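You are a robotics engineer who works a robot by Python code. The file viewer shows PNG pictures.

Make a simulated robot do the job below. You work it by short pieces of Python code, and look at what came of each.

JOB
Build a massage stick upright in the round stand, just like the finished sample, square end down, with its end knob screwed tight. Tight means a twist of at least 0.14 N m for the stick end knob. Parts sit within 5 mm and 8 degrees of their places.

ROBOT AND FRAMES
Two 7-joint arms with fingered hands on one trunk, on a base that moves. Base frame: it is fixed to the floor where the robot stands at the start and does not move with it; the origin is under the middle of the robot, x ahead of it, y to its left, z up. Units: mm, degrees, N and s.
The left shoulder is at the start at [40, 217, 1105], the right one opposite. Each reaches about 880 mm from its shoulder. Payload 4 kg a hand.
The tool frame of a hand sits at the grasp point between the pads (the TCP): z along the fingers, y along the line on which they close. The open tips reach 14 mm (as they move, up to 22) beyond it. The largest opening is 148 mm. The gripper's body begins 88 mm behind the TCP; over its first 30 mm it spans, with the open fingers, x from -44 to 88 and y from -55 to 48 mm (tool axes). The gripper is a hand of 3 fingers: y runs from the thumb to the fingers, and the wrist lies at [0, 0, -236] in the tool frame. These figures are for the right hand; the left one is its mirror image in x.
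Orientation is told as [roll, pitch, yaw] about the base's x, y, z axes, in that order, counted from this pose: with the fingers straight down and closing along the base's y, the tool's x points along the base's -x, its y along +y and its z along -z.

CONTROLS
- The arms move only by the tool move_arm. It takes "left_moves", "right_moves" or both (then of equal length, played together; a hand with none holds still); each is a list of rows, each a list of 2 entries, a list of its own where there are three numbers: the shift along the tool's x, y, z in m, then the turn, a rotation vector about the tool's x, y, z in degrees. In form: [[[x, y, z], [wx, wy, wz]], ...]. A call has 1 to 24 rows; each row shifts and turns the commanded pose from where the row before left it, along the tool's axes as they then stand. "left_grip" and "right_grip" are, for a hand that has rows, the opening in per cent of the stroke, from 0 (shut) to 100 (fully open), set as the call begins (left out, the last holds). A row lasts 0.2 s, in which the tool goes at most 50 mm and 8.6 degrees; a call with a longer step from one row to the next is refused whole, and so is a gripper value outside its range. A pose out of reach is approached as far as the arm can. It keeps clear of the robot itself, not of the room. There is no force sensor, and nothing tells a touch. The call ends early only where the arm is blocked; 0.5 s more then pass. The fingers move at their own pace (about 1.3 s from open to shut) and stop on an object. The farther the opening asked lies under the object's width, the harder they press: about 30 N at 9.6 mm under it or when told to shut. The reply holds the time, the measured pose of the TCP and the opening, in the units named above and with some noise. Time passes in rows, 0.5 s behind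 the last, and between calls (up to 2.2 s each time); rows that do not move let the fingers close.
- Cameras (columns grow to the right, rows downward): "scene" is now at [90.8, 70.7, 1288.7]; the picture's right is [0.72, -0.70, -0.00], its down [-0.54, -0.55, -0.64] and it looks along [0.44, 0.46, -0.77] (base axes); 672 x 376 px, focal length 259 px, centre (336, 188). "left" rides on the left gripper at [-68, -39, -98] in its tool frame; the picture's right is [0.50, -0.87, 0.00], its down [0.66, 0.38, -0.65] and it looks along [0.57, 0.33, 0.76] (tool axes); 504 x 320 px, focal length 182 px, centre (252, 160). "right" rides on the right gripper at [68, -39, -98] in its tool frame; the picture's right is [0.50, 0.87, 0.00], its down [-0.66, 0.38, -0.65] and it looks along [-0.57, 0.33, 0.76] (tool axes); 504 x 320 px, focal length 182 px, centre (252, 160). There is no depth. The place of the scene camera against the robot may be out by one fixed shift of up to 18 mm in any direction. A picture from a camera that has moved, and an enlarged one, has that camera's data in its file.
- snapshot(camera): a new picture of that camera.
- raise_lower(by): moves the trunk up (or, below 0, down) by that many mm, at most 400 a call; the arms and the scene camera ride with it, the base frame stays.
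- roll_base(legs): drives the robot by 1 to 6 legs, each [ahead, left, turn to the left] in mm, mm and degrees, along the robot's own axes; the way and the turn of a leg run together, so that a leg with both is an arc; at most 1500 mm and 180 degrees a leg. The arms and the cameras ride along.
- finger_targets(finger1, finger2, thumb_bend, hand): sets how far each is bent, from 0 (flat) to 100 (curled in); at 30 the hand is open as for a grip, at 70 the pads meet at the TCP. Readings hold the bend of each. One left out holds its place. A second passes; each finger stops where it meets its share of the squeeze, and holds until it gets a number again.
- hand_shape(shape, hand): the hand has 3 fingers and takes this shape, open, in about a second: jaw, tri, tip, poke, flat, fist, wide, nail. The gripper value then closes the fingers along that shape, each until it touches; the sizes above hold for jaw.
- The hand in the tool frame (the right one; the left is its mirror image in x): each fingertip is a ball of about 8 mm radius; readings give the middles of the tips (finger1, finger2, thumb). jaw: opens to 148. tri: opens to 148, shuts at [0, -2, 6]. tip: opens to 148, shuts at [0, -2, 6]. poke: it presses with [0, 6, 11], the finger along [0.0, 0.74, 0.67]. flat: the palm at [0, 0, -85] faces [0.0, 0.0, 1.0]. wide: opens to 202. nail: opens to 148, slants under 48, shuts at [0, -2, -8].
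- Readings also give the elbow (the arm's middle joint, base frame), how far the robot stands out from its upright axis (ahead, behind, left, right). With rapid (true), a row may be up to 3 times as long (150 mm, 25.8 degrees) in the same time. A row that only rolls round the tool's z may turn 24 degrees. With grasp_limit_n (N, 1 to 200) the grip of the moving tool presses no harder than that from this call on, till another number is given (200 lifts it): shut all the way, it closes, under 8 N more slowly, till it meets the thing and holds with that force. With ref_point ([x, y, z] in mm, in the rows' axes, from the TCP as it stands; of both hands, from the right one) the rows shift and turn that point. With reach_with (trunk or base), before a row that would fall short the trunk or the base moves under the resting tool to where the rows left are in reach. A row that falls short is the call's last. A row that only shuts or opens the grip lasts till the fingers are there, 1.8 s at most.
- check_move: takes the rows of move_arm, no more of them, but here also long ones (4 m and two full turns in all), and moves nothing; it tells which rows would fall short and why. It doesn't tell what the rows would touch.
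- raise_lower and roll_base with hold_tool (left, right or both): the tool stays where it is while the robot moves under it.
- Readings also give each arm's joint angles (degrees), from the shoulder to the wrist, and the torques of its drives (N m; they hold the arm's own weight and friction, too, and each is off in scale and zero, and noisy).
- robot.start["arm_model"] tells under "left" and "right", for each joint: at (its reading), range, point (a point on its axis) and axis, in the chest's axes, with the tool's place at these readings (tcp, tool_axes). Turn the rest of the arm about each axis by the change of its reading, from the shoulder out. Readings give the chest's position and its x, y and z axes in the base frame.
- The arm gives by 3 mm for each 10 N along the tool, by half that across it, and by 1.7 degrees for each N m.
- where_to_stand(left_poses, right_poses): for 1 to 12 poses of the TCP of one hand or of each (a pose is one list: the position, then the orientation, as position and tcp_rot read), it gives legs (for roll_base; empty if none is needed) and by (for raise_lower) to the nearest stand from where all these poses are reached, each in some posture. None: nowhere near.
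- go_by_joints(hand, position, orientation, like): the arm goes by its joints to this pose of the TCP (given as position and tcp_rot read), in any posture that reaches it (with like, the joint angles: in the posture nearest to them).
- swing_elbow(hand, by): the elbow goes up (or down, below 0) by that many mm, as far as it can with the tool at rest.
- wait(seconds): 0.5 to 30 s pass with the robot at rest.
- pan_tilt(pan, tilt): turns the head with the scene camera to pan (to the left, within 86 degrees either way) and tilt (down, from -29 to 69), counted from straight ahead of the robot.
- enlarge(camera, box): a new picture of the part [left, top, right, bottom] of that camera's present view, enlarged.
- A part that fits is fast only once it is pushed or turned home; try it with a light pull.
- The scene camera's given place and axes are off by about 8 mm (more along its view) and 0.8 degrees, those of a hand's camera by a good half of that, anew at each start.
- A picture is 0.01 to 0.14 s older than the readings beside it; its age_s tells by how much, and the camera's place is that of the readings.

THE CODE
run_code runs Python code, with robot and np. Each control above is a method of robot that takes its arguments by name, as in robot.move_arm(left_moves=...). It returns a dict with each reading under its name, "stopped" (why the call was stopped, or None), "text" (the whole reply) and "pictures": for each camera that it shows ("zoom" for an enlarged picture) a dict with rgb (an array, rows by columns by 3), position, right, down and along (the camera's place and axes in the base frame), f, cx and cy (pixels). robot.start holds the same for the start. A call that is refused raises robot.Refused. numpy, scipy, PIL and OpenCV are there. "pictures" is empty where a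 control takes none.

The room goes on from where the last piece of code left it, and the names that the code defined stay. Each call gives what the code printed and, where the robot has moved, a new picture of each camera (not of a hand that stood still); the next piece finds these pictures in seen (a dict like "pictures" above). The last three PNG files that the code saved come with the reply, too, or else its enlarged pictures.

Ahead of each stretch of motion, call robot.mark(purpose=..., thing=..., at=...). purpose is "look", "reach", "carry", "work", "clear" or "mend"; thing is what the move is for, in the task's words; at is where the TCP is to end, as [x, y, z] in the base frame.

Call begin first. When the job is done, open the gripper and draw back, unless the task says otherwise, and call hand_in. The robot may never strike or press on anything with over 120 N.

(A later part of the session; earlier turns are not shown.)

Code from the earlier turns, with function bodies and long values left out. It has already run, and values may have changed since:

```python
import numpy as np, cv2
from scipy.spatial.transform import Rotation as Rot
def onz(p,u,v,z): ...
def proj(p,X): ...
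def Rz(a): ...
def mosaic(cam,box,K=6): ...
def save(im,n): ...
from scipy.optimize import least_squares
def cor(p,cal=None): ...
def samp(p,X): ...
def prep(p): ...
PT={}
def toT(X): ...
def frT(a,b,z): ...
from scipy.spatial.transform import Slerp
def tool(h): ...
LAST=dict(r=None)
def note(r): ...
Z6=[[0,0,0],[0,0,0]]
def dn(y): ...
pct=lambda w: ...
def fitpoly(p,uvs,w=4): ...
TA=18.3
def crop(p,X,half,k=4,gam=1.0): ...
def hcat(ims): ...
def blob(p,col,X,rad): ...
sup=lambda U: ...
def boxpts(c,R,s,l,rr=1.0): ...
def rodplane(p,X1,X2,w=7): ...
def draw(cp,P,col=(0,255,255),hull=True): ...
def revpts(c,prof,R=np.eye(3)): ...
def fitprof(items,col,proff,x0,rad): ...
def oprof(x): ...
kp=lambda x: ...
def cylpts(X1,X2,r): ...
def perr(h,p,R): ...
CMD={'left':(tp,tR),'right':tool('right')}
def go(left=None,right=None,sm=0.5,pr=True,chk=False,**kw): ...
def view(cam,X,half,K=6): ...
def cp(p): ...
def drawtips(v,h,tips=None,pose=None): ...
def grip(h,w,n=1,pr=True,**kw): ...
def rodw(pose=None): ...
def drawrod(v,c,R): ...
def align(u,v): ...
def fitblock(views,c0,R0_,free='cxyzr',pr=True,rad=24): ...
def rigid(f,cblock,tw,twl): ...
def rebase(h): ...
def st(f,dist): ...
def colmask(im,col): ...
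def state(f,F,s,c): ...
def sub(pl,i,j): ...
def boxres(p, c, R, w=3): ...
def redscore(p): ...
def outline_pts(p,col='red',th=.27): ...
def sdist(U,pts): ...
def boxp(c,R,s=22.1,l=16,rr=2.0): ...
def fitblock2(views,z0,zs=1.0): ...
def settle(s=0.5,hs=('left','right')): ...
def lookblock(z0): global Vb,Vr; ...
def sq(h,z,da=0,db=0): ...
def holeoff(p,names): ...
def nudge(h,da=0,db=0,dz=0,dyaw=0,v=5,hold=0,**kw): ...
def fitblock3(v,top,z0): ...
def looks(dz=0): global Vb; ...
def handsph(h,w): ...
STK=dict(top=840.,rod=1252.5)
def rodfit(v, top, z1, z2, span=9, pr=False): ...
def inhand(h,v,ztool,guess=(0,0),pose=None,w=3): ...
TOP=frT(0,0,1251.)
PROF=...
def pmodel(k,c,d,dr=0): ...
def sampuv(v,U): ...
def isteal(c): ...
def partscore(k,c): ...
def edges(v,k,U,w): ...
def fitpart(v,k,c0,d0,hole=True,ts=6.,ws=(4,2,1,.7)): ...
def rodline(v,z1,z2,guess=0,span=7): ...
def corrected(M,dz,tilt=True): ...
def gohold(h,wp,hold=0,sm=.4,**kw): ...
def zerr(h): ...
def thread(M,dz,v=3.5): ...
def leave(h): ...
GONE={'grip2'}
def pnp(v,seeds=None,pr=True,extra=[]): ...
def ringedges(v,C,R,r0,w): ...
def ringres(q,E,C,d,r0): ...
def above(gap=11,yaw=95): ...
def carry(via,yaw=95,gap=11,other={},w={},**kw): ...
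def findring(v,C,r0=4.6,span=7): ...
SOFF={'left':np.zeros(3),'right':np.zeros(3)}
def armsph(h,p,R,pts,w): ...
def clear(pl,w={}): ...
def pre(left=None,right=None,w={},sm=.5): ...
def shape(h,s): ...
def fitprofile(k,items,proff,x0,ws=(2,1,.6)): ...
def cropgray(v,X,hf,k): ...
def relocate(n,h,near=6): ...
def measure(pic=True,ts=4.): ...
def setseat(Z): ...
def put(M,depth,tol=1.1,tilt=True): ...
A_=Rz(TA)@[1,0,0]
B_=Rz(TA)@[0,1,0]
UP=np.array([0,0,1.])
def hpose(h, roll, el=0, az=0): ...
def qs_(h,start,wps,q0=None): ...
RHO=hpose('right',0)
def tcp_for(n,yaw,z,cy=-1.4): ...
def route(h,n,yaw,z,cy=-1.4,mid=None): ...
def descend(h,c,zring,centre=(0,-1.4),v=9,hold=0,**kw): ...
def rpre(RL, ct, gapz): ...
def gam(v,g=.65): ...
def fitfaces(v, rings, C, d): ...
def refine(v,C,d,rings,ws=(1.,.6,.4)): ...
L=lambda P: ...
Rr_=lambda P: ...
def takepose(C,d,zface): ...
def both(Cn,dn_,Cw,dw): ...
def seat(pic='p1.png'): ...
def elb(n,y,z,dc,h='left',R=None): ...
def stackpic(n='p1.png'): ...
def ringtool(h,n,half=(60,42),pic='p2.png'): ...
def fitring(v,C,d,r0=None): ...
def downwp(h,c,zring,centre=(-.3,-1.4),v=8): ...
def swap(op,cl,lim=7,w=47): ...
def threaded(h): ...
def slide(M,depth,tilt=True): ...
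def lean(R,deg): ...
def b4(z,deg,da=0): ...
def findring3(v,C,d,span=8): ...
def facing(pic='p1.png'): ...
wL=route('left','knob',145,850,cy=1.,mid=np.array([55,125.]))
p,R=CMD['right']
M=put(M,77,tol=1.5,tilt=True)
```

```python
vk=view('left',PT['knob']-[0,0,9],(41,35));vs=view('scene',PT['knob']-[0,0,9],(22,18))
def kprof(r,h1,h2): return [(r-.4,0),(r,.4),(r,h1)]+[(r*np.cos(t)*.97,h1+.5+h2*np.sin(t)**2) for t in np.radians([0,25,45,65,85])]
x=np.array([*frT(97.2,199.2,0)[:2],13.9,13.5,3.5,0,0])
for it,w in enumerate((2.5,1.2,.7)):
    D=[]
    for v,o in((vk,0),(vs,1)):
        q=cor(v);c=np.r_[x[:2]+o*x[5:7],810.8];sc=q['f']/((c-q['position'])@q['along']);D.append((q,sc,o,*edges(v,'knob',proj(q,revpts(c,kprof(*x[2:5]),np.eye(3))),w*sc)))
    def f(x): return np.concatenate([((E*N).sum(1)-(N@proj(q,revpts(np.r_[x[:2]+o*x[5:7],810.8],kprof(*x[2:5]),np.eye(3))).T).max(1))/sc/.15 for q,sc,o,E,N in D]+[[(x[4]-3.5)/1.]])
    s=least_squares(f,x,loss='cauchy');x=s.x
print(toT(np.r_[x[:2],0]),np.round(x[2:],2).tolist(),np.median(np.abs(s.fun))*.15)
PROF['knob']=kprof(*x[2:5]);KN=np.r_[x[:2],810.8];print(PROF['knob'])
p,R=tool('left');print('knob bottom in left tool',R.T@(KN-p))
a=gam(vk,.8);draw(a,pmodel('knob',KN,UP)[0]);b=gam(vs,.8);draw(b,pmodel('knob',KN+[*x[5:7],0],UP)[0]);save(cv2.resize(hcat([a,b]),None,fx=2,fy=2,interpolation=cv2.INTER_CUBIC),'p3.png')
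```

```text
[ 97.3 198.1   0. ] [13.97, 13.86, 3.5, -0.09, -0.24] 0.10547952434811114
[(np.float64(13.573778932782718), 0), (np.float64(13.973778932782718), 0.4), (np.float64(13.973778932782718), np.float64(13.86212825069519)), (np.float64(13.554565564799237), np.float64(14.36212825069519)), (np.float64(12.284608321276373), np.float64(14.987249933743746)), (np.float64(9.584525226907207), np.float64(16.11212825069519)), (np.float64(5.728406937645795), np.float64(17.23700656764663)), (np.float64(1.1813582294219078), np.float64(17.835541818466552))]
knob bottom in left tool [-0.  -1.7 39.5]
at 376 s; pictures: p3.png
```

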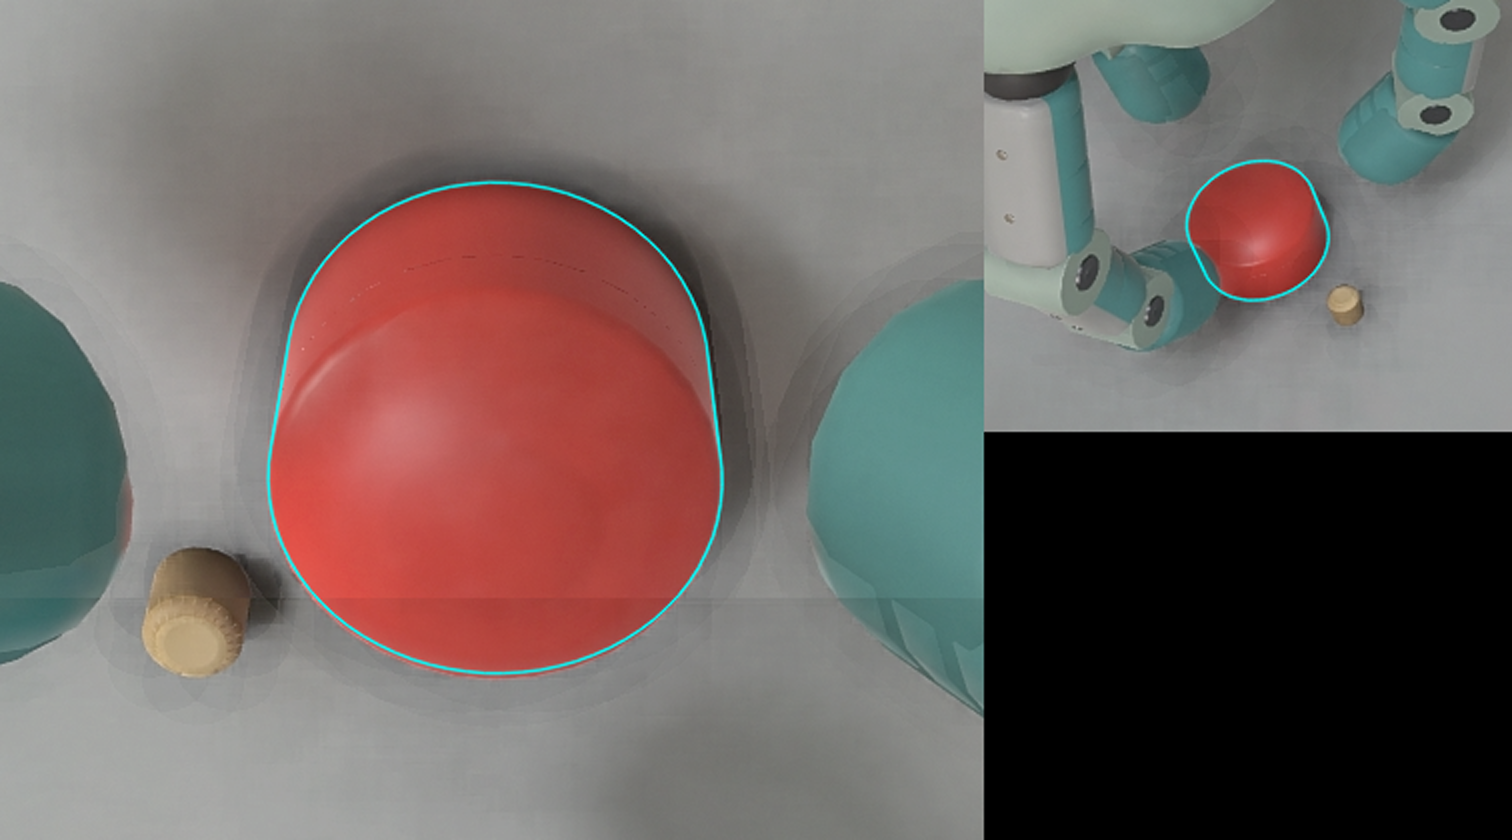

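```python
SB=(frT(-10,-165,1319),RHO)
wR=leave('right')+[(frT(0,-75,1315),Slerp([0,1],Rot.from_matrix([CMD['right'][1],RHO]))(.35).as_matrix()),SB]
p,R=tool('left');wL=downwp('left',R.T@(KN-p),14.3,centre=(.6,.3),v=4)
if pre(wL,wR,w={'right':47}):
    robot.mark(purpose='clear',thing='black grip',at=SB[0].tolist())
    grip('right',47,2,pr=False);STK['top']=1241
    robot.mark(purpose='reach',thing='end knob',at=wL[-1][0].tolist())
    r=go(left=wL,right=wR)
    def knobfit(v,c0,d0=UP,ts=3.):
        f=fitpart(v,'knob',c0,d0,hole=False,ts=ts);w=gam(v,.8);draw(w,pmodel('knob',f['c'],f['d'],f['dr'])[0])
        for e in f['E']: cv2.circle(w['rgb'],tuple(int(x) for x in e),1,(255,0,255),-1)
        return f,w
    f,w=knobfit(view('left',KN+[0,0,9],(41,35)),KN,ts=.3);p,R=tool('left');print('knob bottom in tool',R.T@(f['c']-p),toT(f['c']),f['res'],f['dr'])
    save(w,'p1.png');stackpic('p2.png')
    save(cv2.resize(hcat([view('right',TOP-[0,0,10],(25,25)),view('scene',TOP-[0,0,10],(25,25))]),None,fx=2.5,fy=2.5,interpolation=cv2.INTER_CUBIC),'p3.png')
```

```text
left 11 rows; clearance {'rod': (151, 1, 12), 'shelf': (93, 1, 14), 'wall': (98, 0, 21)} limit j4 33 end q [  69.   68.  -97.  108. -130.   81.   87.]
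right 16 rows; clearance {'rod': (15, 1, 8), 'shelf': (177, 0, 10), 'wall': (532, 1, 6)} limit j2 11 end q [ 77.  45. -55. 121. -48.  43.  38.]
arm to arm 188 at row 0
t 381.9 stopped None chest z 1235.9
  left T [ 96.7 197.5 825.8] rot [0.0, 0.0, 163.5] w 41.2 q [  69.   68.  -96.  110. -130.   81.   89.] elbowT [ -71.8  398.3 1172.5]
     tips [[-25.4, 15.5, 6.1], [24.9, 14.3, 6.1], [-0.1, -28.7, 6.3]] tq [11.08, 5.05, 6.07, 1.59, 0.06, 0.12, -0.06]
  right T [  -9.1 -164.8 1318.3] rot [93.3, -89.7, 14.9] w 47.8 q [ 77.  45. -54. 122. -49.  42.  39.] elbowT [-146.2 -609.9 1191.3]
     tips [[27.1, 15.7, -7.7], [-27.3, 14.8, -8.0], [0.0, -32.3, -7.2]] tq [18.75, -0.09, 5.74, 0.34, 0.31, -0.75, 0.05]
   left err ([-2.83, -4.28, 0.33], [-0.12, 0.05, 0.12])
   right err ([0.18, 0.18, -0.67], [0.05, 0.22, -0.05])
knob bottom in tool [-2.4 -2.7 10.4] [ 95.1 201.3 814.7] 0.05930643186892226 -0.6010268881022992
at 382 s; pictures: scene, right, left, p1.png, p2.png, p3.png
```

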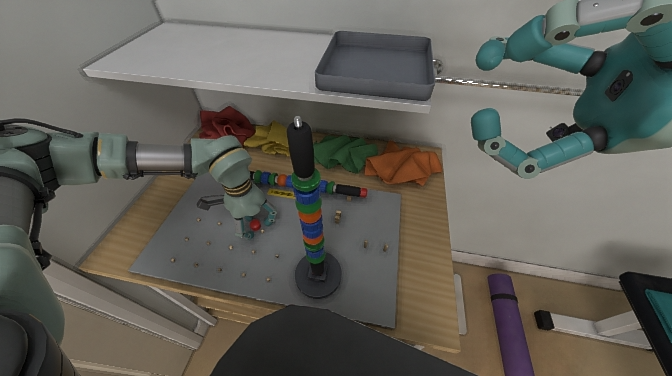

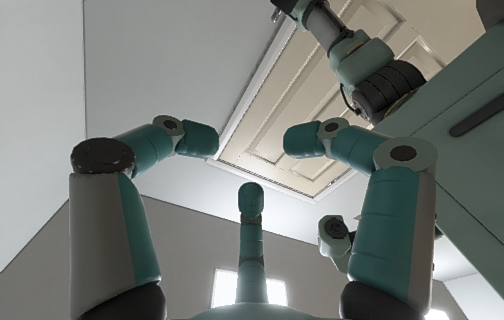

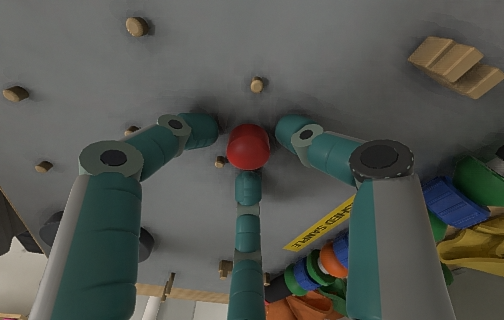

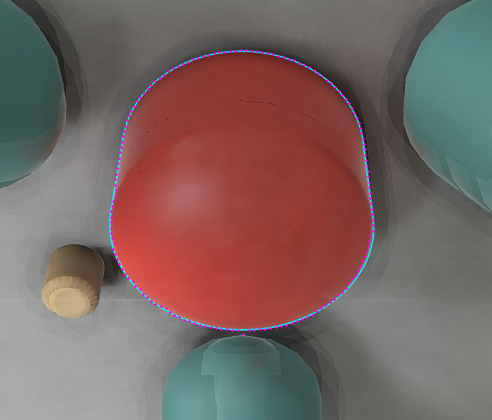

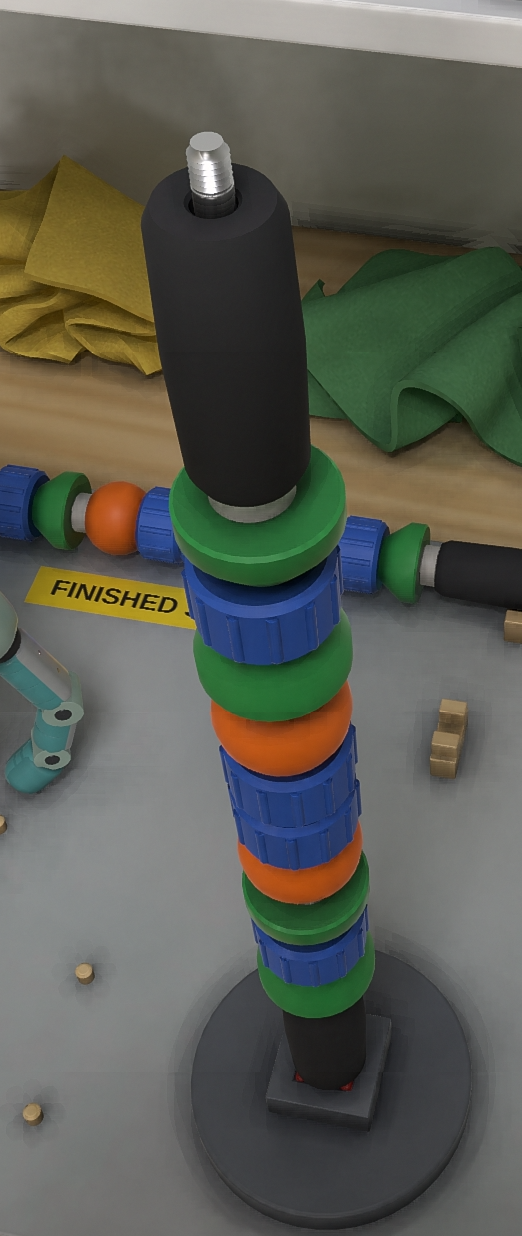

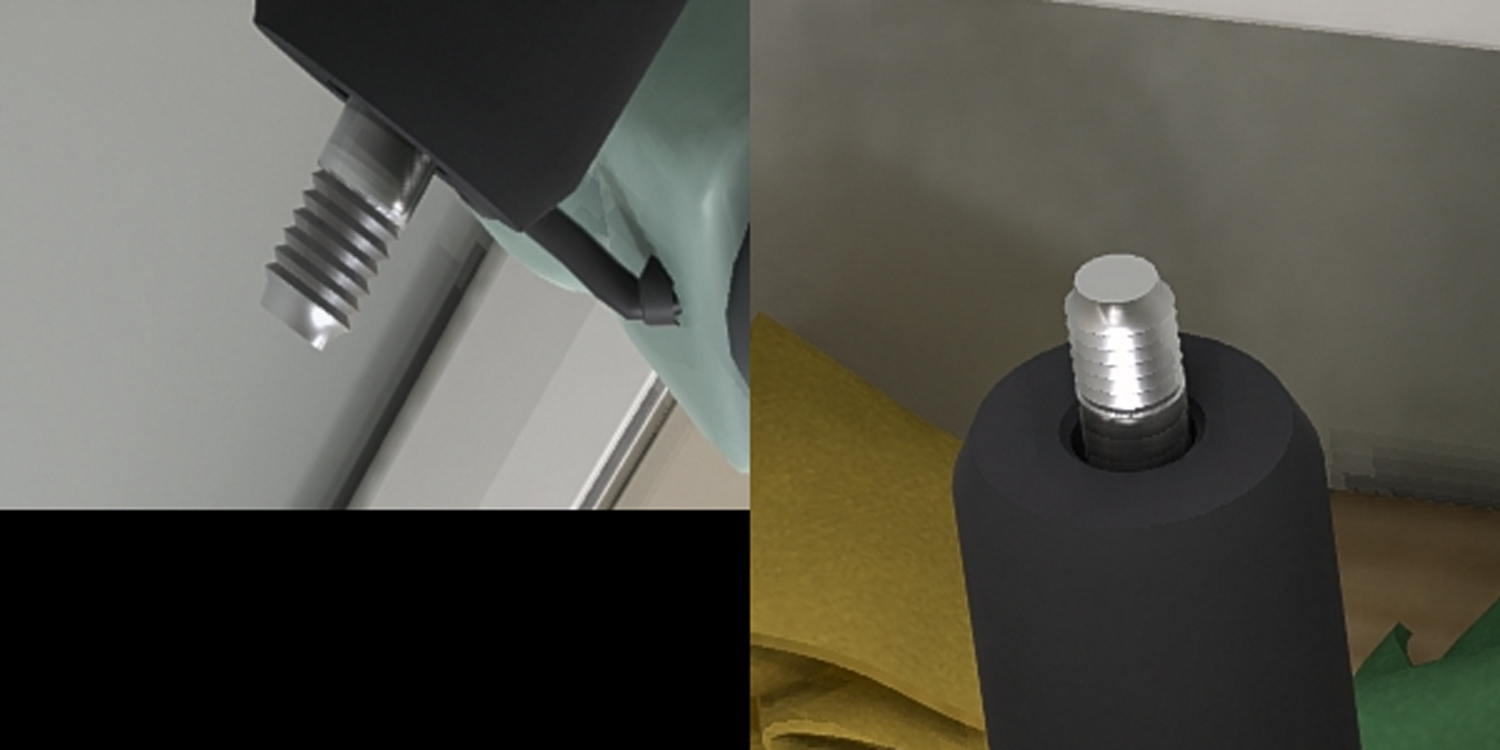

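```python
def unroll(v,p0,ax,side,s0,s1,half=26,k=4):
    # picture of the plane through the axis, facing the camera; columns along the axis
    s=np.arange(s0,s1,1/k);t=np.arange(-half,half,1/k);X=p0+s[None,:,None]*ax+t[:,None,None]*side
    return np.clip(samp(cor(v),X),0,255).astype(np.uint8)
def facing_side(v,p0,ax):
    d=p0-cor(v)['position'];s=np.cross(ax,d);return s/np.linalg.norm(s)
vS=prep(mosaic('scene',[275,105,345,305]));sd=facing_side(vS,frT(0,0,1000),UP)
im=unroll(vS,frT(0,0,0),UP,sd,815,1265);im=(255*(im/255.)**.7).astype(np.uint8).copy()
for z in range(820,1265,10): cv2.line(im,((z-815)*4,0),((z-815)*4,10 if z%50 else 22),(255,255,0),1)
for z in range(850,1265,50): cv2.putText(im,str(z),((z-815)*4+2,34),0,.45,(255,255,0),1)
vM=prep(mosaic('scene',[220,160,375,205]))
pb=onz(cor(vM),*proj(cor(vM),frT(258,340,832)),832);print([ (k,toT(v)) for k,v in PT.items() if k.startswith('lab')])
p0=frT(258,0,832);sd2=facing_side(vM,frT(258,150,832),-B_)
im2=unroll(vM,p0,-B_,sd2,-365,85);im2=(255*(im2/255.)**.7).astype(np.uint8).copy()
for b in range(-360,85,10): cv2.line(im2,((b+365)*4,0),((b+365)*4,10 if b%50 else 22),(255,255,0),1)
for b in range(-350,85,50): cv2.putText(im2,str(b),((b+365)*4+2,34),0,.45,(255,255,0),1)
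save(np.vstack([im,im2]),'p1.png')
vr=view('right',TOP-[0,0,10],(30,30));sd=facing_side(vr,TOP,UP);im3=unroll(vr,frT(0,0,0),UP,sd,1225,1262,half=20,k=24).copy()
for z in range(1226,1262): cv2.line(im3,((z-1225)*24,0),((z-1225)*24,10 if z%5 else 26),(255,255,0),1)
for z in range(1230,1262,5): cv2.putText(im3,str(z),((z-1225)*24+2,40),0,.6,(255,255,0),1)
save(im3,'p2.png')
```

```text
[('lab1', array([231. , 209.6, 811. ])), ('lab2', array([231.3,  59.8, 811. ])), ('lab3', array([207.8,  59.5, 811. ])), ('lab4', array([208.2, 208.5, 811. ]))]
at 382 s; pictures: p1.png, p2.png
```

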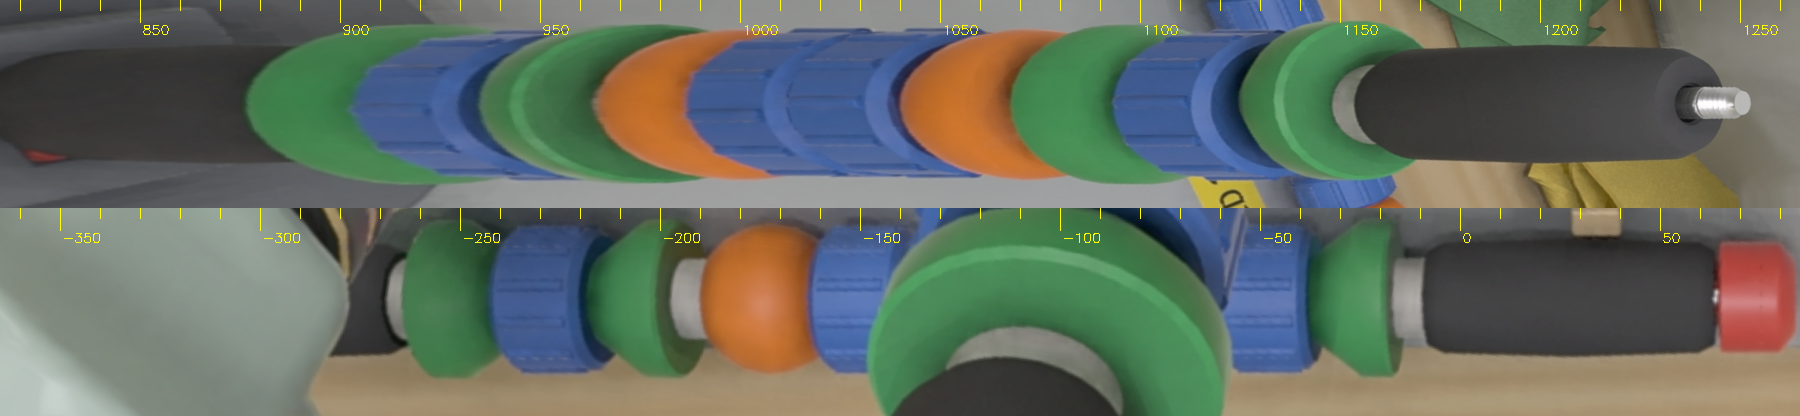

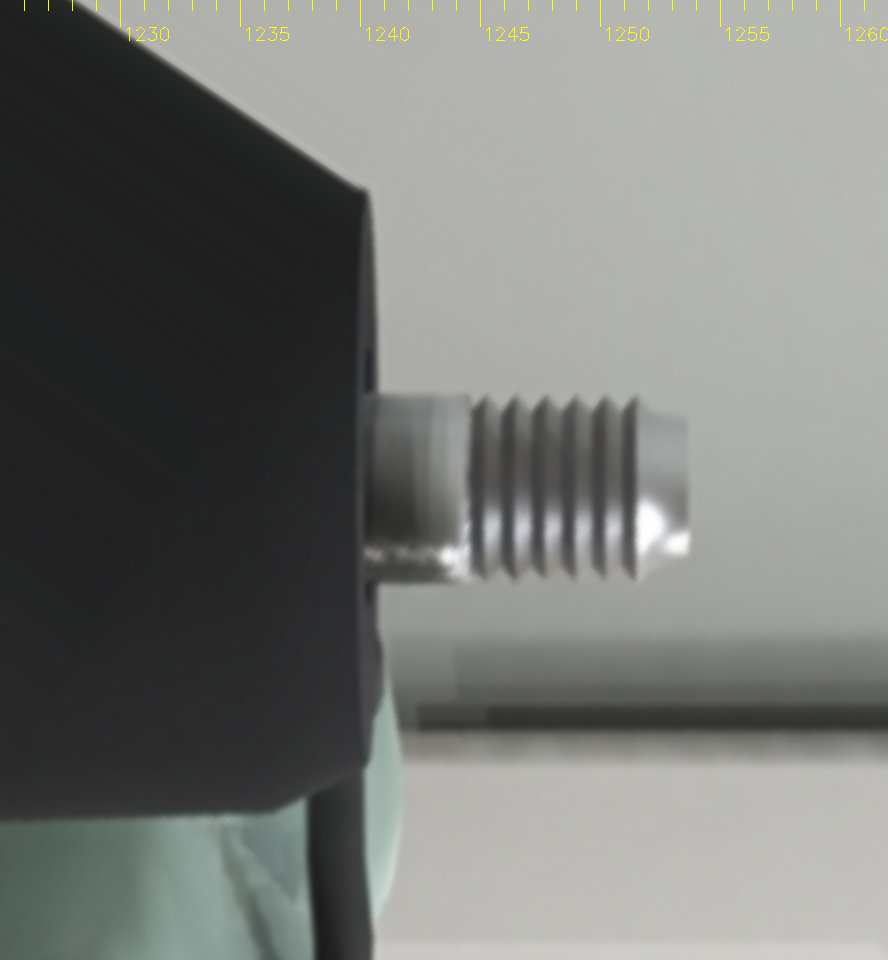

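```python
robot.mark(purpose='reach',thing='end knob',at=CMD['left'][0].tolist())
r=grip('left',0,6,grasp_limit_n=9)
PROF['knob']=[(float(a),float(b)) for a,b in kprof(13.75,14.2,3.5)]
p,R=tool('left');f,w=knobfit(view('left',KN+[0,0,9],(41,35)),p+R@[.6,0,14],ts=2);print('knob bottom in tool',R.T@(f['c']-p),np.degrees(R.T@f['d'])[:2],toT(f['c']),f['res'],f['dr'])
save(cv2.resize(hcat([w,gam(view('scene',KN+[0,0,9],(30,30)))]),None,fx=2,fy=2,interpolation=cv2.INTER_CUBIC),'p1.png')
```

```text
t 384.1 stopped None chest z 1235.9
  left T [ 96.8 197.8 825.6] rot [0.0, 0.0, 163.5] w 23.2 q [  69.   68.  -96.  110. -130.   81.   89.] elbowT [ -71.8  398.3 1172.5]
     tips [[-17.3, 10.0, 5.0], [16.2, 8.7, 5.8], [-0.3, -19.1, 5.6]] tq [10.87, 4.66, 6.01, 1.09, -0.05, 0.0, 0.0]
   err ([-2.73, -3.99, -0.07], [-0.12, 0.04, 0.13]) bend [64.0, 65.0, 64.0]
knob bottom in tool [-1.6 -1.4 10.1] [-0.   0.5] [ 95.1 200.1 814.6] 0.041895666169113076 -0.34324635940568166
at 384 s; pictures: scene, left, p1.png
```

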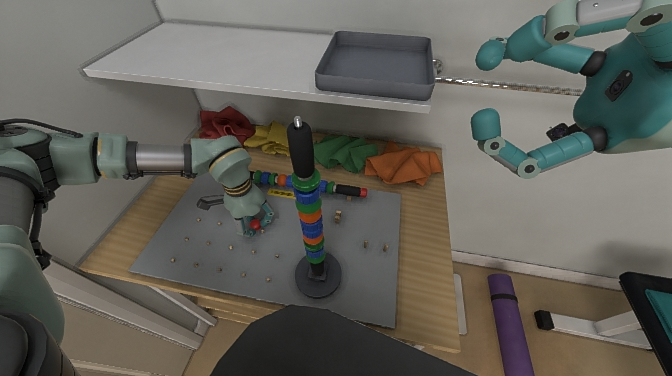

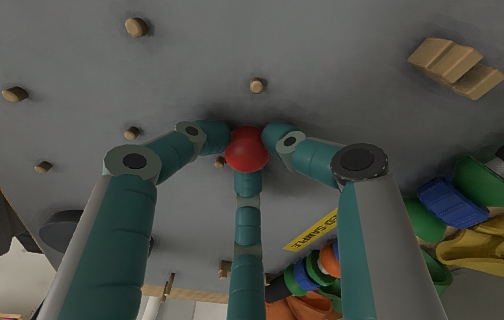

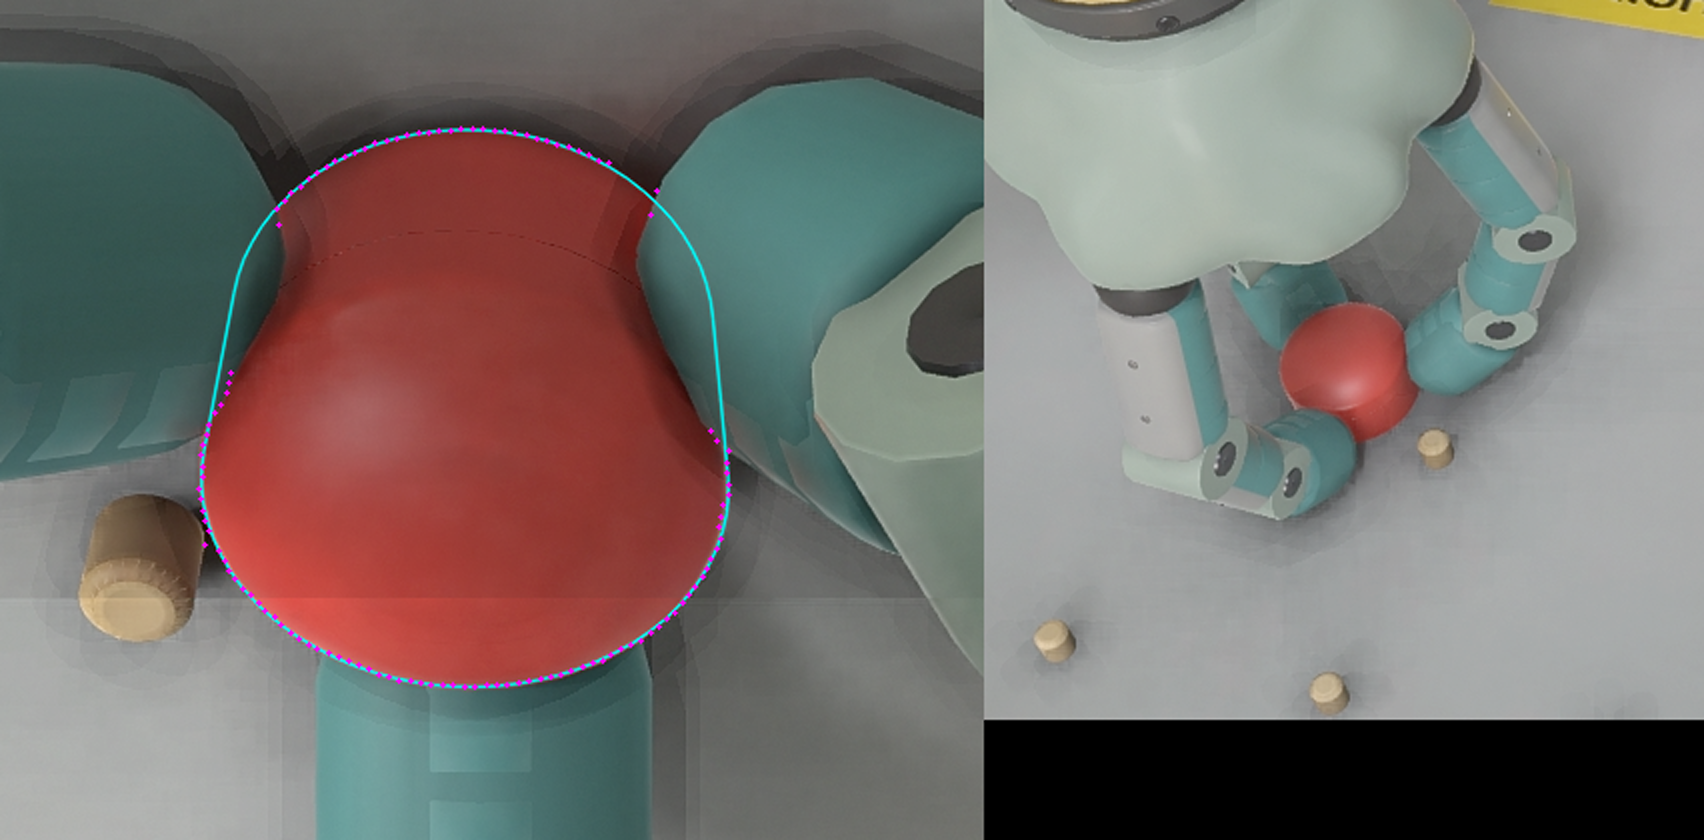

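```python
HOLD=HL=dict(h='left',kind='knob',ztop=-4.,name='end knob',c=np.array([.3,-.4,13.]),d=np.array([0,0,-1.]))
_measure=measure;measure=lambda *a,**k:None
p,R=CMD['left']
carry([(p+[0,0,2.5],R,1.3),(p+[0,0,24],R,9),(p+[0,0,70],R,35),(frT(75,165,1020),dn(130))],yaw=108,gap=7)
measure=_measure
def sideviews(pic='p1.png',z0=1228,z1=1285,k=14):
    ims=[];V={}
    for cam in('right','scene'):
        v=view(cam,TOP+[0,0,5],(38,38));V[cam]=v;sd=facing_side(v,TOP,UP);im=unroll(v,frT(0,0,0),UP,sd,z0,z1,half=28,k=k);im=np.ascontiguousarray(np.rot90((255*(im/255.)**.8).astype(np.uint8)))
        for z in range(z0+1,z1): y=(z1-z)*k;cv2.line(im,(0,y),(8 if z%5 else 20,y),(255,255,0),1)
        for z in range(z0+5-z0%5,z1,5): cv2.putText(im,str(z),(22,(z1-z)*k+4),0,.45,(255,255,0),1)
        for t in range(-25,26,5): cv2.line(im,((t+28)*k,0),((t+28)*k,12),(255,255,0),1)
        ims.append(im)
    if pic: save(hcat(ims),pic)
    return V
V=sideviews();print(LAST['r']['left_fingertips'])
```

```text
left 21 rows; clearance {'rod': (10, 18, 0), 'shelf': (89, 6, 14), 'wall': (88, 8, 21)} limit j4 20 end q [ 122.   40.  -76.  115. -104.  138.   61.]
arm to arm 96 at row 20
t 389.1 None w 23.7 q [ 125.   39.  -78.  115. -101.  136.   63.] err ([0.3, -3.59, 0.82], [0.0, 0.09, 0.23])
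[[-16.8, 9.1, 4.4], [14.4, 8.7, 5.2], [-0.3, -19.1, 5.6]]
at 389 s; pictures: scene, right, left, p1.png
```

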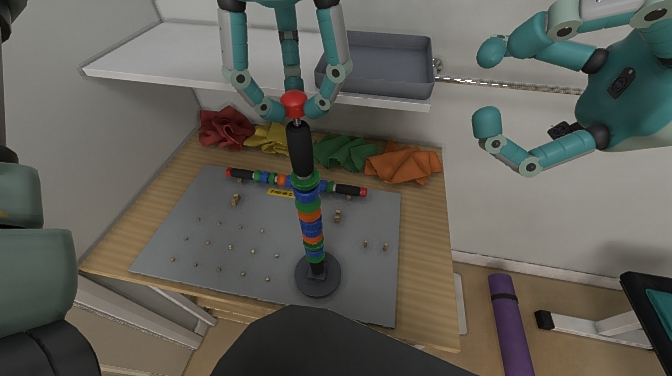

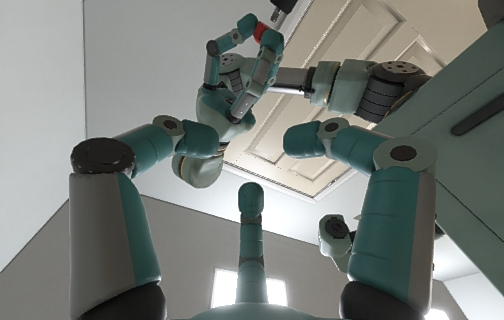

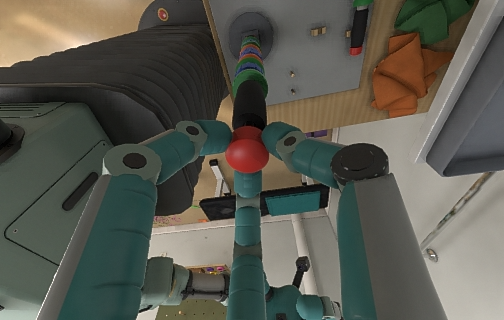

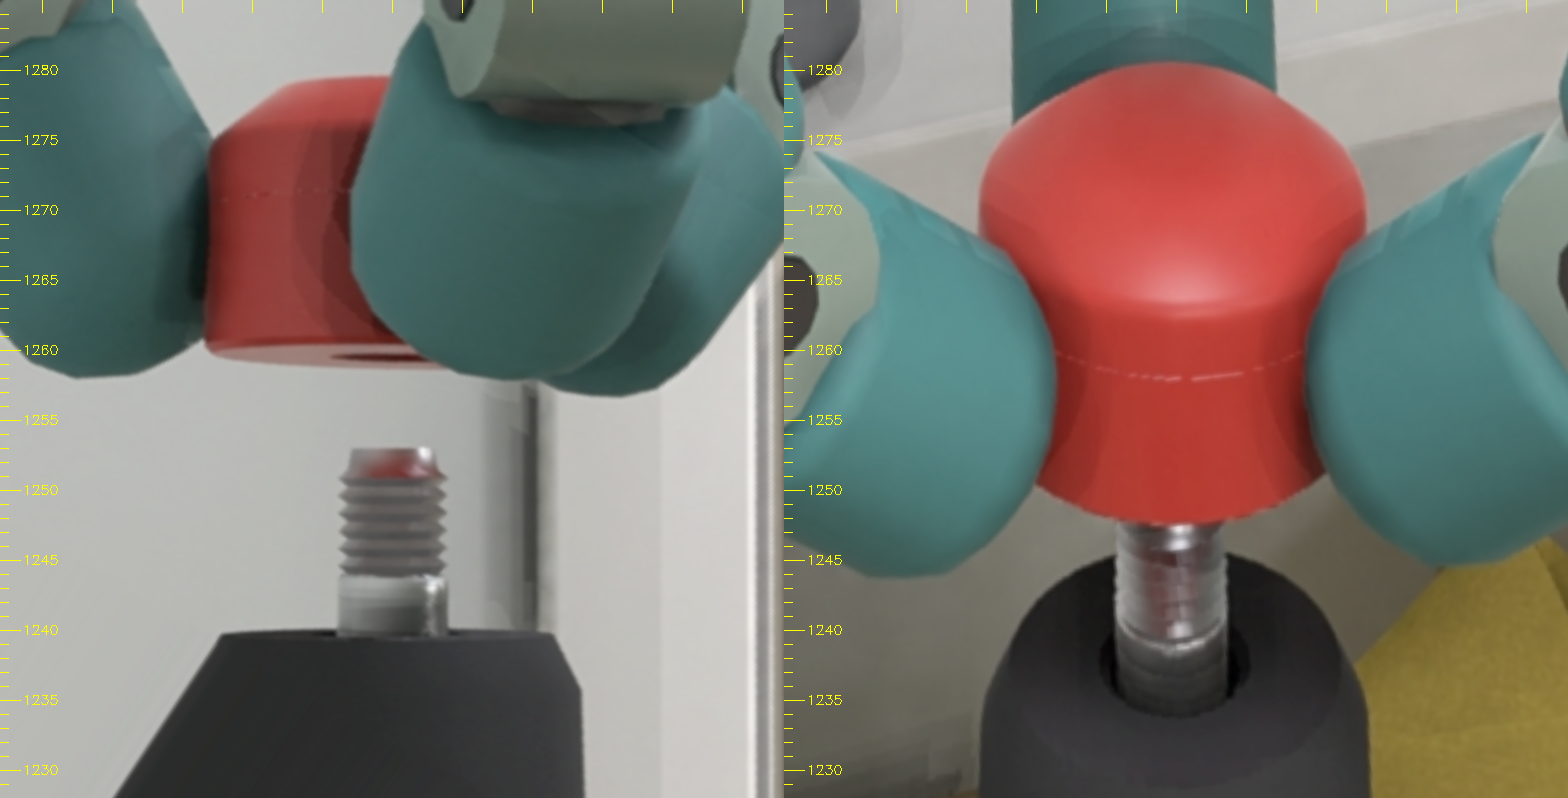

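```python
robot.mark(purpose='work',thing='end knob onto the thread',at=(CMD['left'][0]-[0,0,9.5]).tolist())
p,R=CMD['left'];r=gohold('left',[(p-[0,0,5],R,3),(p-[0,0,9.5],R,2)]);print(r['left_fingertips'],r["left joints allow a turn about the tool's z of"] if "left joints allow a turn about the tool's z of" in r else '')
V=sideviews(z0=1228,z1=1280)
```

```text
t 390.5 None w 23.7 err ([0.61, -3.08, 0.81], [-0.05, 0.13, 0.29]) tq [11.73, -2.08, 5.17, -2.53, 0.0, -0.08, 0.03]
[[-16.8, 9.1, 4.4], [15.5, 8.5, 5.2], [-0.3, -19.1, 5.6]] [230.0, -120.0]
at 390 s; pictures: scene, left, p1.png
```

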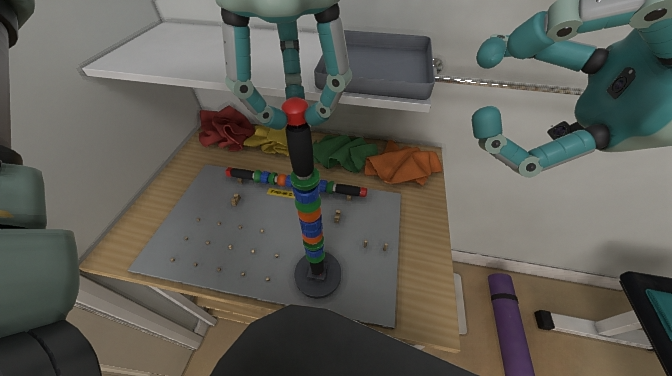

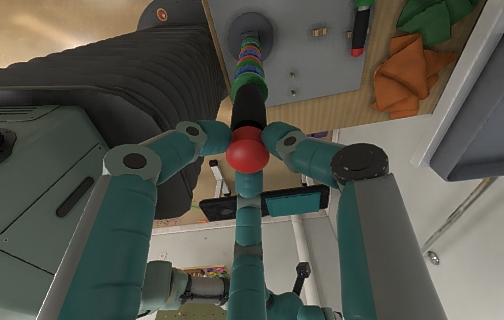

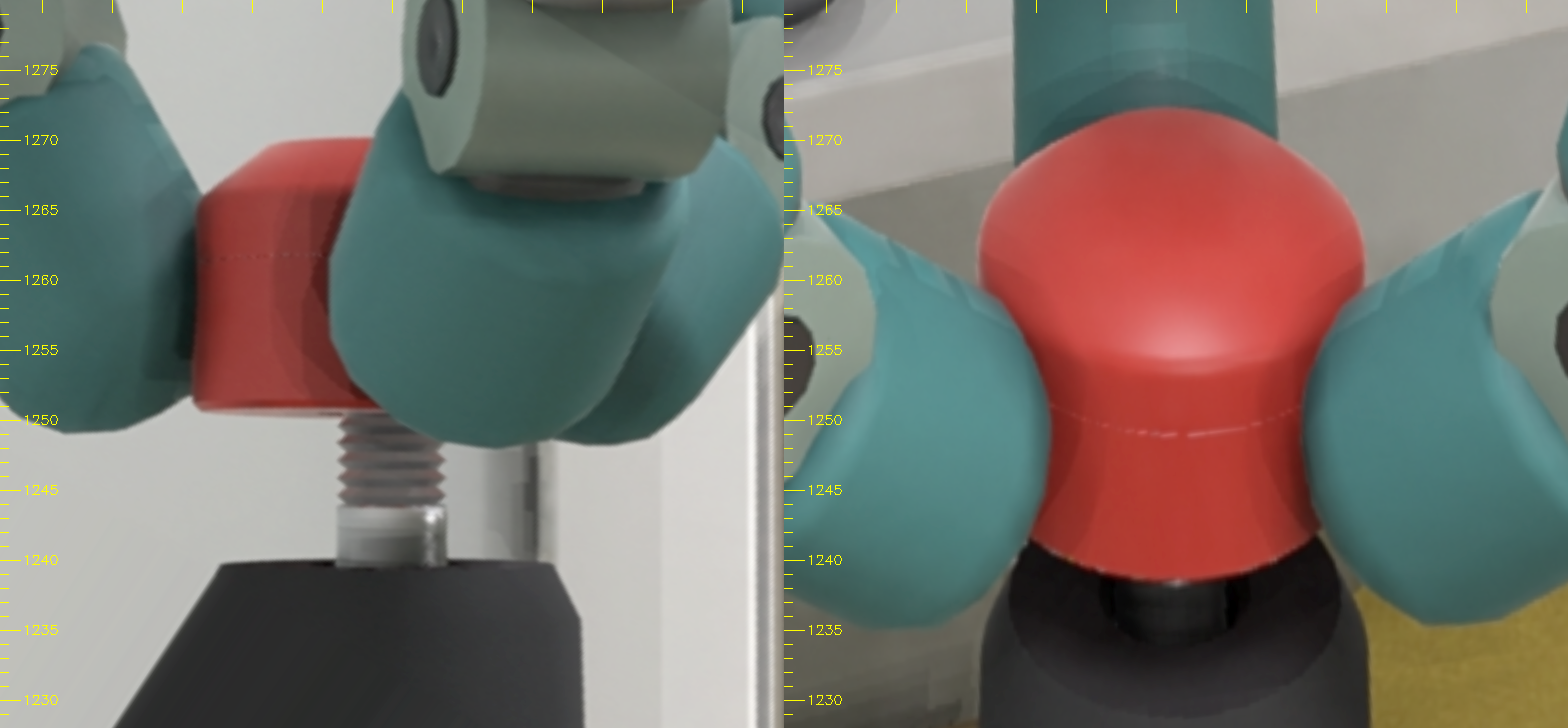

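```python
r=nudge('left',da=-.5,dz=-2.0,v=2);print(r['left_fingertips'])
V=sideviews(z0=1228,z1=1280)
```

```text
t 391.4 None w 23.7 err ([0.77, -2.23, 0.56], [0.05, 0.07, 0.27]) tq [11.14, -1.91, 4.57, -2.23, 0.05, -0.04, 0.02]
[[-16.8, 9.1, 4.4], [16.2, 8.2, 5.0], [-0.3, -19.1, 5.6]]
at 391 s; pictures: scene, p1.png
```

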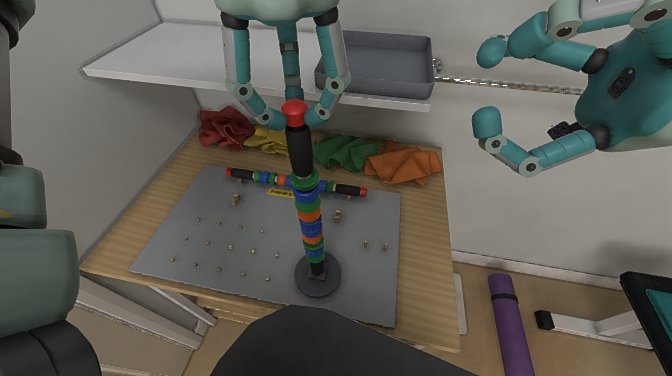

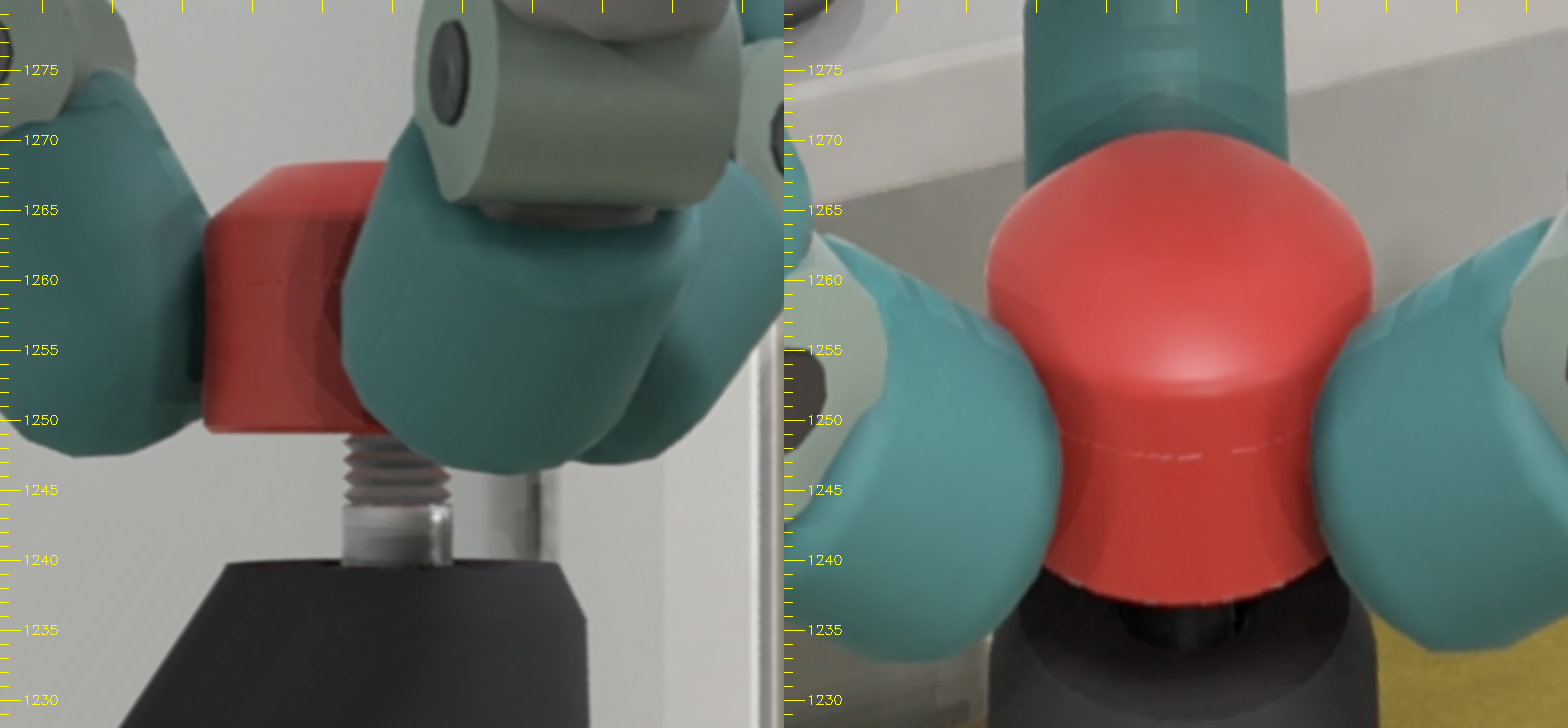

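```python
def roll(h,deg,dz=0,step=24,shift=(0,0,0),hold=0,**kw):
    n=int(np.ceil(abs(deg)/step));p,R=CMD[h];rows=[]
    for i in range(n):
        s=R.T@(Rz(TA)@np.array(shift,float))/n+[0,0,dz/n];rows.append([(s/1000).tolist(),[0,0,deg/n]]);p=p+R@s;R=R@Rot.from_rotvec([0,0,np.radians(deg/n)]).as_matrix()
    r=note(robot.move_arm(**{h+'_moves':rows+[Z6]*hold},**kw))
    if r['stopped'] or 'short' in r['text']: print('!!',r['text'][:500])
    CMD[h]=(p,R);print('t',r['t'],'w',r[h+'_grip_width'],'j7',r[h+'_joint angles'][6],'tq',r[h+'_joint torques'],'err',perr(h,p,R),'allow',r.get(h+" joints allow a turn about the tool's z of"),r[h+'_fingertips']);return r
base0=prep(mosaic('scene',[290,248,348,302]))
robot.mark(purpose='work',thing='screw the end knob on',at=(CMD['left'][0]-[0,0,5]).tolist())
try: r=roll('left',216,1.4,step=18)
except robot.Refused as e: print('refused',e)
V=sideviews(z0=1228,z1=1280)
```

```text
t 394.3 w 24.8 j7 -150.1 tq [10.91, -2.76, 3.96, -2.5, 0.1, 0.02, -0.07] err ([0.02, -3.3, 2.03], [-0.24, -0.24, 0.03]) allow [20.0, -330.0] [[-16.8, 9.1, 4.4], [16.2, 8.2, 5.0], [-0.5, -19.4, 5.0]]
at 394 s; pictures: scene, left, p1.png
```

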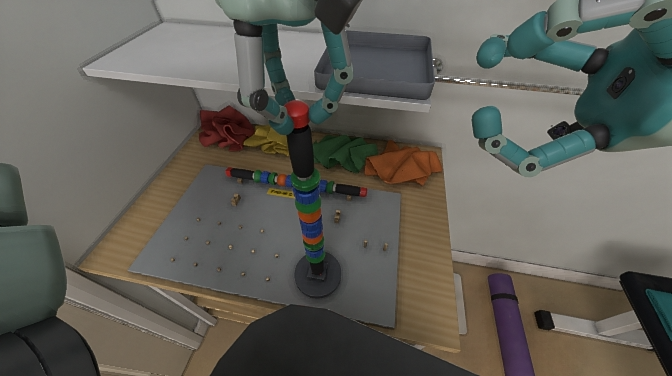

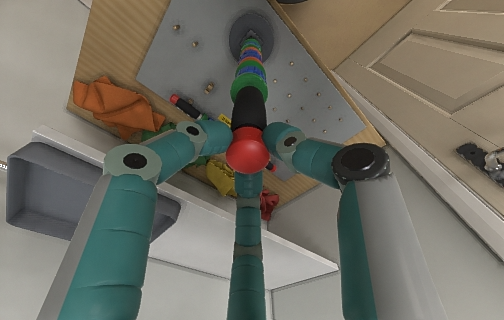

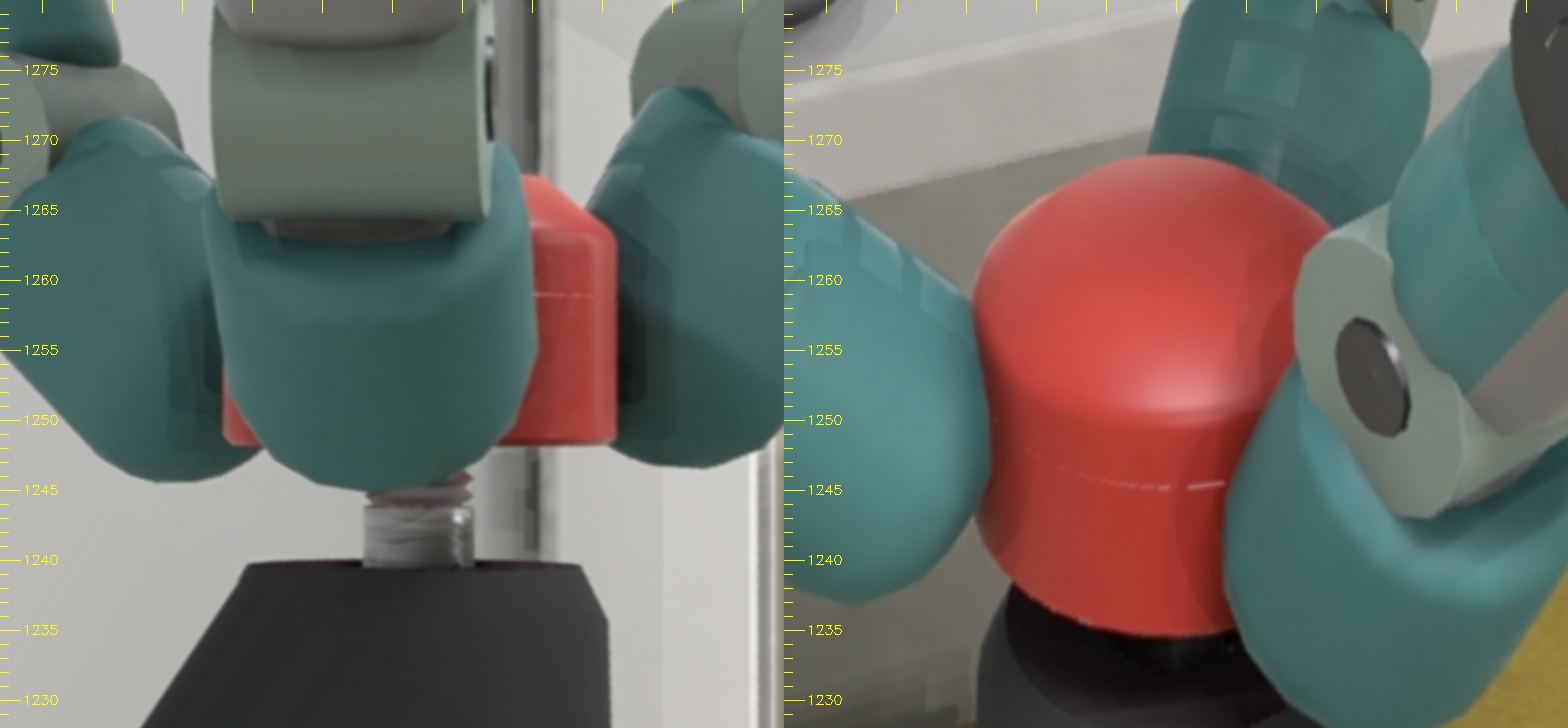

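```python
def knobz(pic=None):
    # lower edge of the knob against the grip's top, from the right camera
    v=view('right',TOP-[0,0,5],(32,32));sd=facing_side(v,TOP,UP);k=20;z0=1234;im=unroll(v,frT(0,0,0),UP,sd,z0,1262,half=18,k=k).astype(float)
    red=(im[...,0]>1.9*im[...,1])&(im[...,0]>50);dark=(im.max(-1)<62)&(np.ptp(im,axis=-1)<14);t=np.arange(-18,18,1/k)
    rows=[i for i in range(len(t)) if red[i].sum()>3*k and 5.5<abs(t[i])<12.3]
    zb=np.percentile([z0+np.argmax(red[i])/k for i in rows],20) if rows else np.nan
    zg=np.median([z0+np.argmin(dark[i])/k for i in range(len(t)) if 7<abs(t[i])<9.5])
    d=dark[:,int((zg-.6-z0)*k)];tc=(t[d].min()+t[d].max())/2 if d.any() else np.nan
    print('knob bottom %.2f grip top %.2f gap %.2f | grip centre %.2f'%(zb,zg,zb-zg,tc));return zb-zg
def standturn():
    b=prep(mosaic('scene',[290,248,348,302]));out=[]
    for v in(base0,b):
        q=cor(v);best=None
        g=np.arange(-26,26,.25);X=np.stack([frT(0,0,839.6)+A_*x+B_*g[:,None] for x in g]);out.append(np.clip(samp(q,X),0,255).astype(np.uint8))
    return [cv2.resize((255*(o/255.)**.6).astype(np.uint8),None,fx=2,fy=2) for o in out]
def stroke(deg=312,back=None,shift=(0,0,0),lim=9,feed=1.25):
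    j7=LAST['r']['left_joint angles'][6];back=back or 162-j7
    p,R=CMD['left'];n=int(np.ceil(back/24));rows=[Z6]
    for i in range(n):
        s=R.T@(Rz(TA)@np.array(shift,float))/n;rows.append([(s/1000).tolist(),[0,0,-back/n]]);p=p+R@s;R=R@Rot.from_rotvec([0,0,-np.radians(back/n)]).as_matrix()
    r=note(robot.move_arm(left_moves=rows,left_grip=pct(38)));CMD['left']=(p,R)
    if r['stopped'] or 'short' in r['text']: print('!!',r['text'][:400]);return
    print('open: j7',r['left_joint angles'][6],'tq7',r['left_joint torques'][6],perr('left',p,R));knobz()
    n=int(np.ceil(deg/24));rows=[Z6]*3
    for i in range(n):
        s=np.array([0,0,feed*deg/360/n]);rows.append([(s/1000).tolist(),[0,0,deg/n]]);p=p+R@s;R=R@Rot.from_rotvec([0,0,np.radians(deg/n)]).as_matrix()
    r=note(robot.move_arm(left_moves=rows,left_grip=0,grasp_limit_n=lim));CMD['left']=(p,R)
    if r['stopped'] or 'short' in r['text']: print('!!',r['text'][:400])
    print('t',r['t'],'w',r['left_grip_width'],'j7',r['left_joint angles'][6],'tq',r['left_joint torques'],'err',perr('left',p,R),r['left_fingertips']);return knobz()
knobz()
g=stroke(312,shift=(1.0,0,.8))
V=sideviews(z0=1228,z1=1280);save(hcat(standturn()),'p2.png')
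```

```text
knob bottom 1248.20 grip top 1239.90 gap 8.30 | grip centre 1.45
open: j7 157.5 tq7 0.02 ([0.15, -3.13, 1.6], [-0.05, -0.14, 0.07])
knob bottom 1248.20 grip top 1239.90 gap 8.30 | grip centre -0.37
t 403.5 w 24.9 j7 -150.3 tq [11.67, -2.5, 5.32, -3.09, 0.01, 0.07, -0.04] err ([-0.22, -3.11, -0.79], [0.11, 0.07, -0.03]) [[-15.8, 9.1, 4.4], [17.3, 8.9, 5.3], [0.4, -18.1, 5.4]]
knob bottom 1247.30 grip top 1240.00 gap 7.30 | grip centre -1.32
at 404 s; pictures: scene, p1.png, p2.png
```

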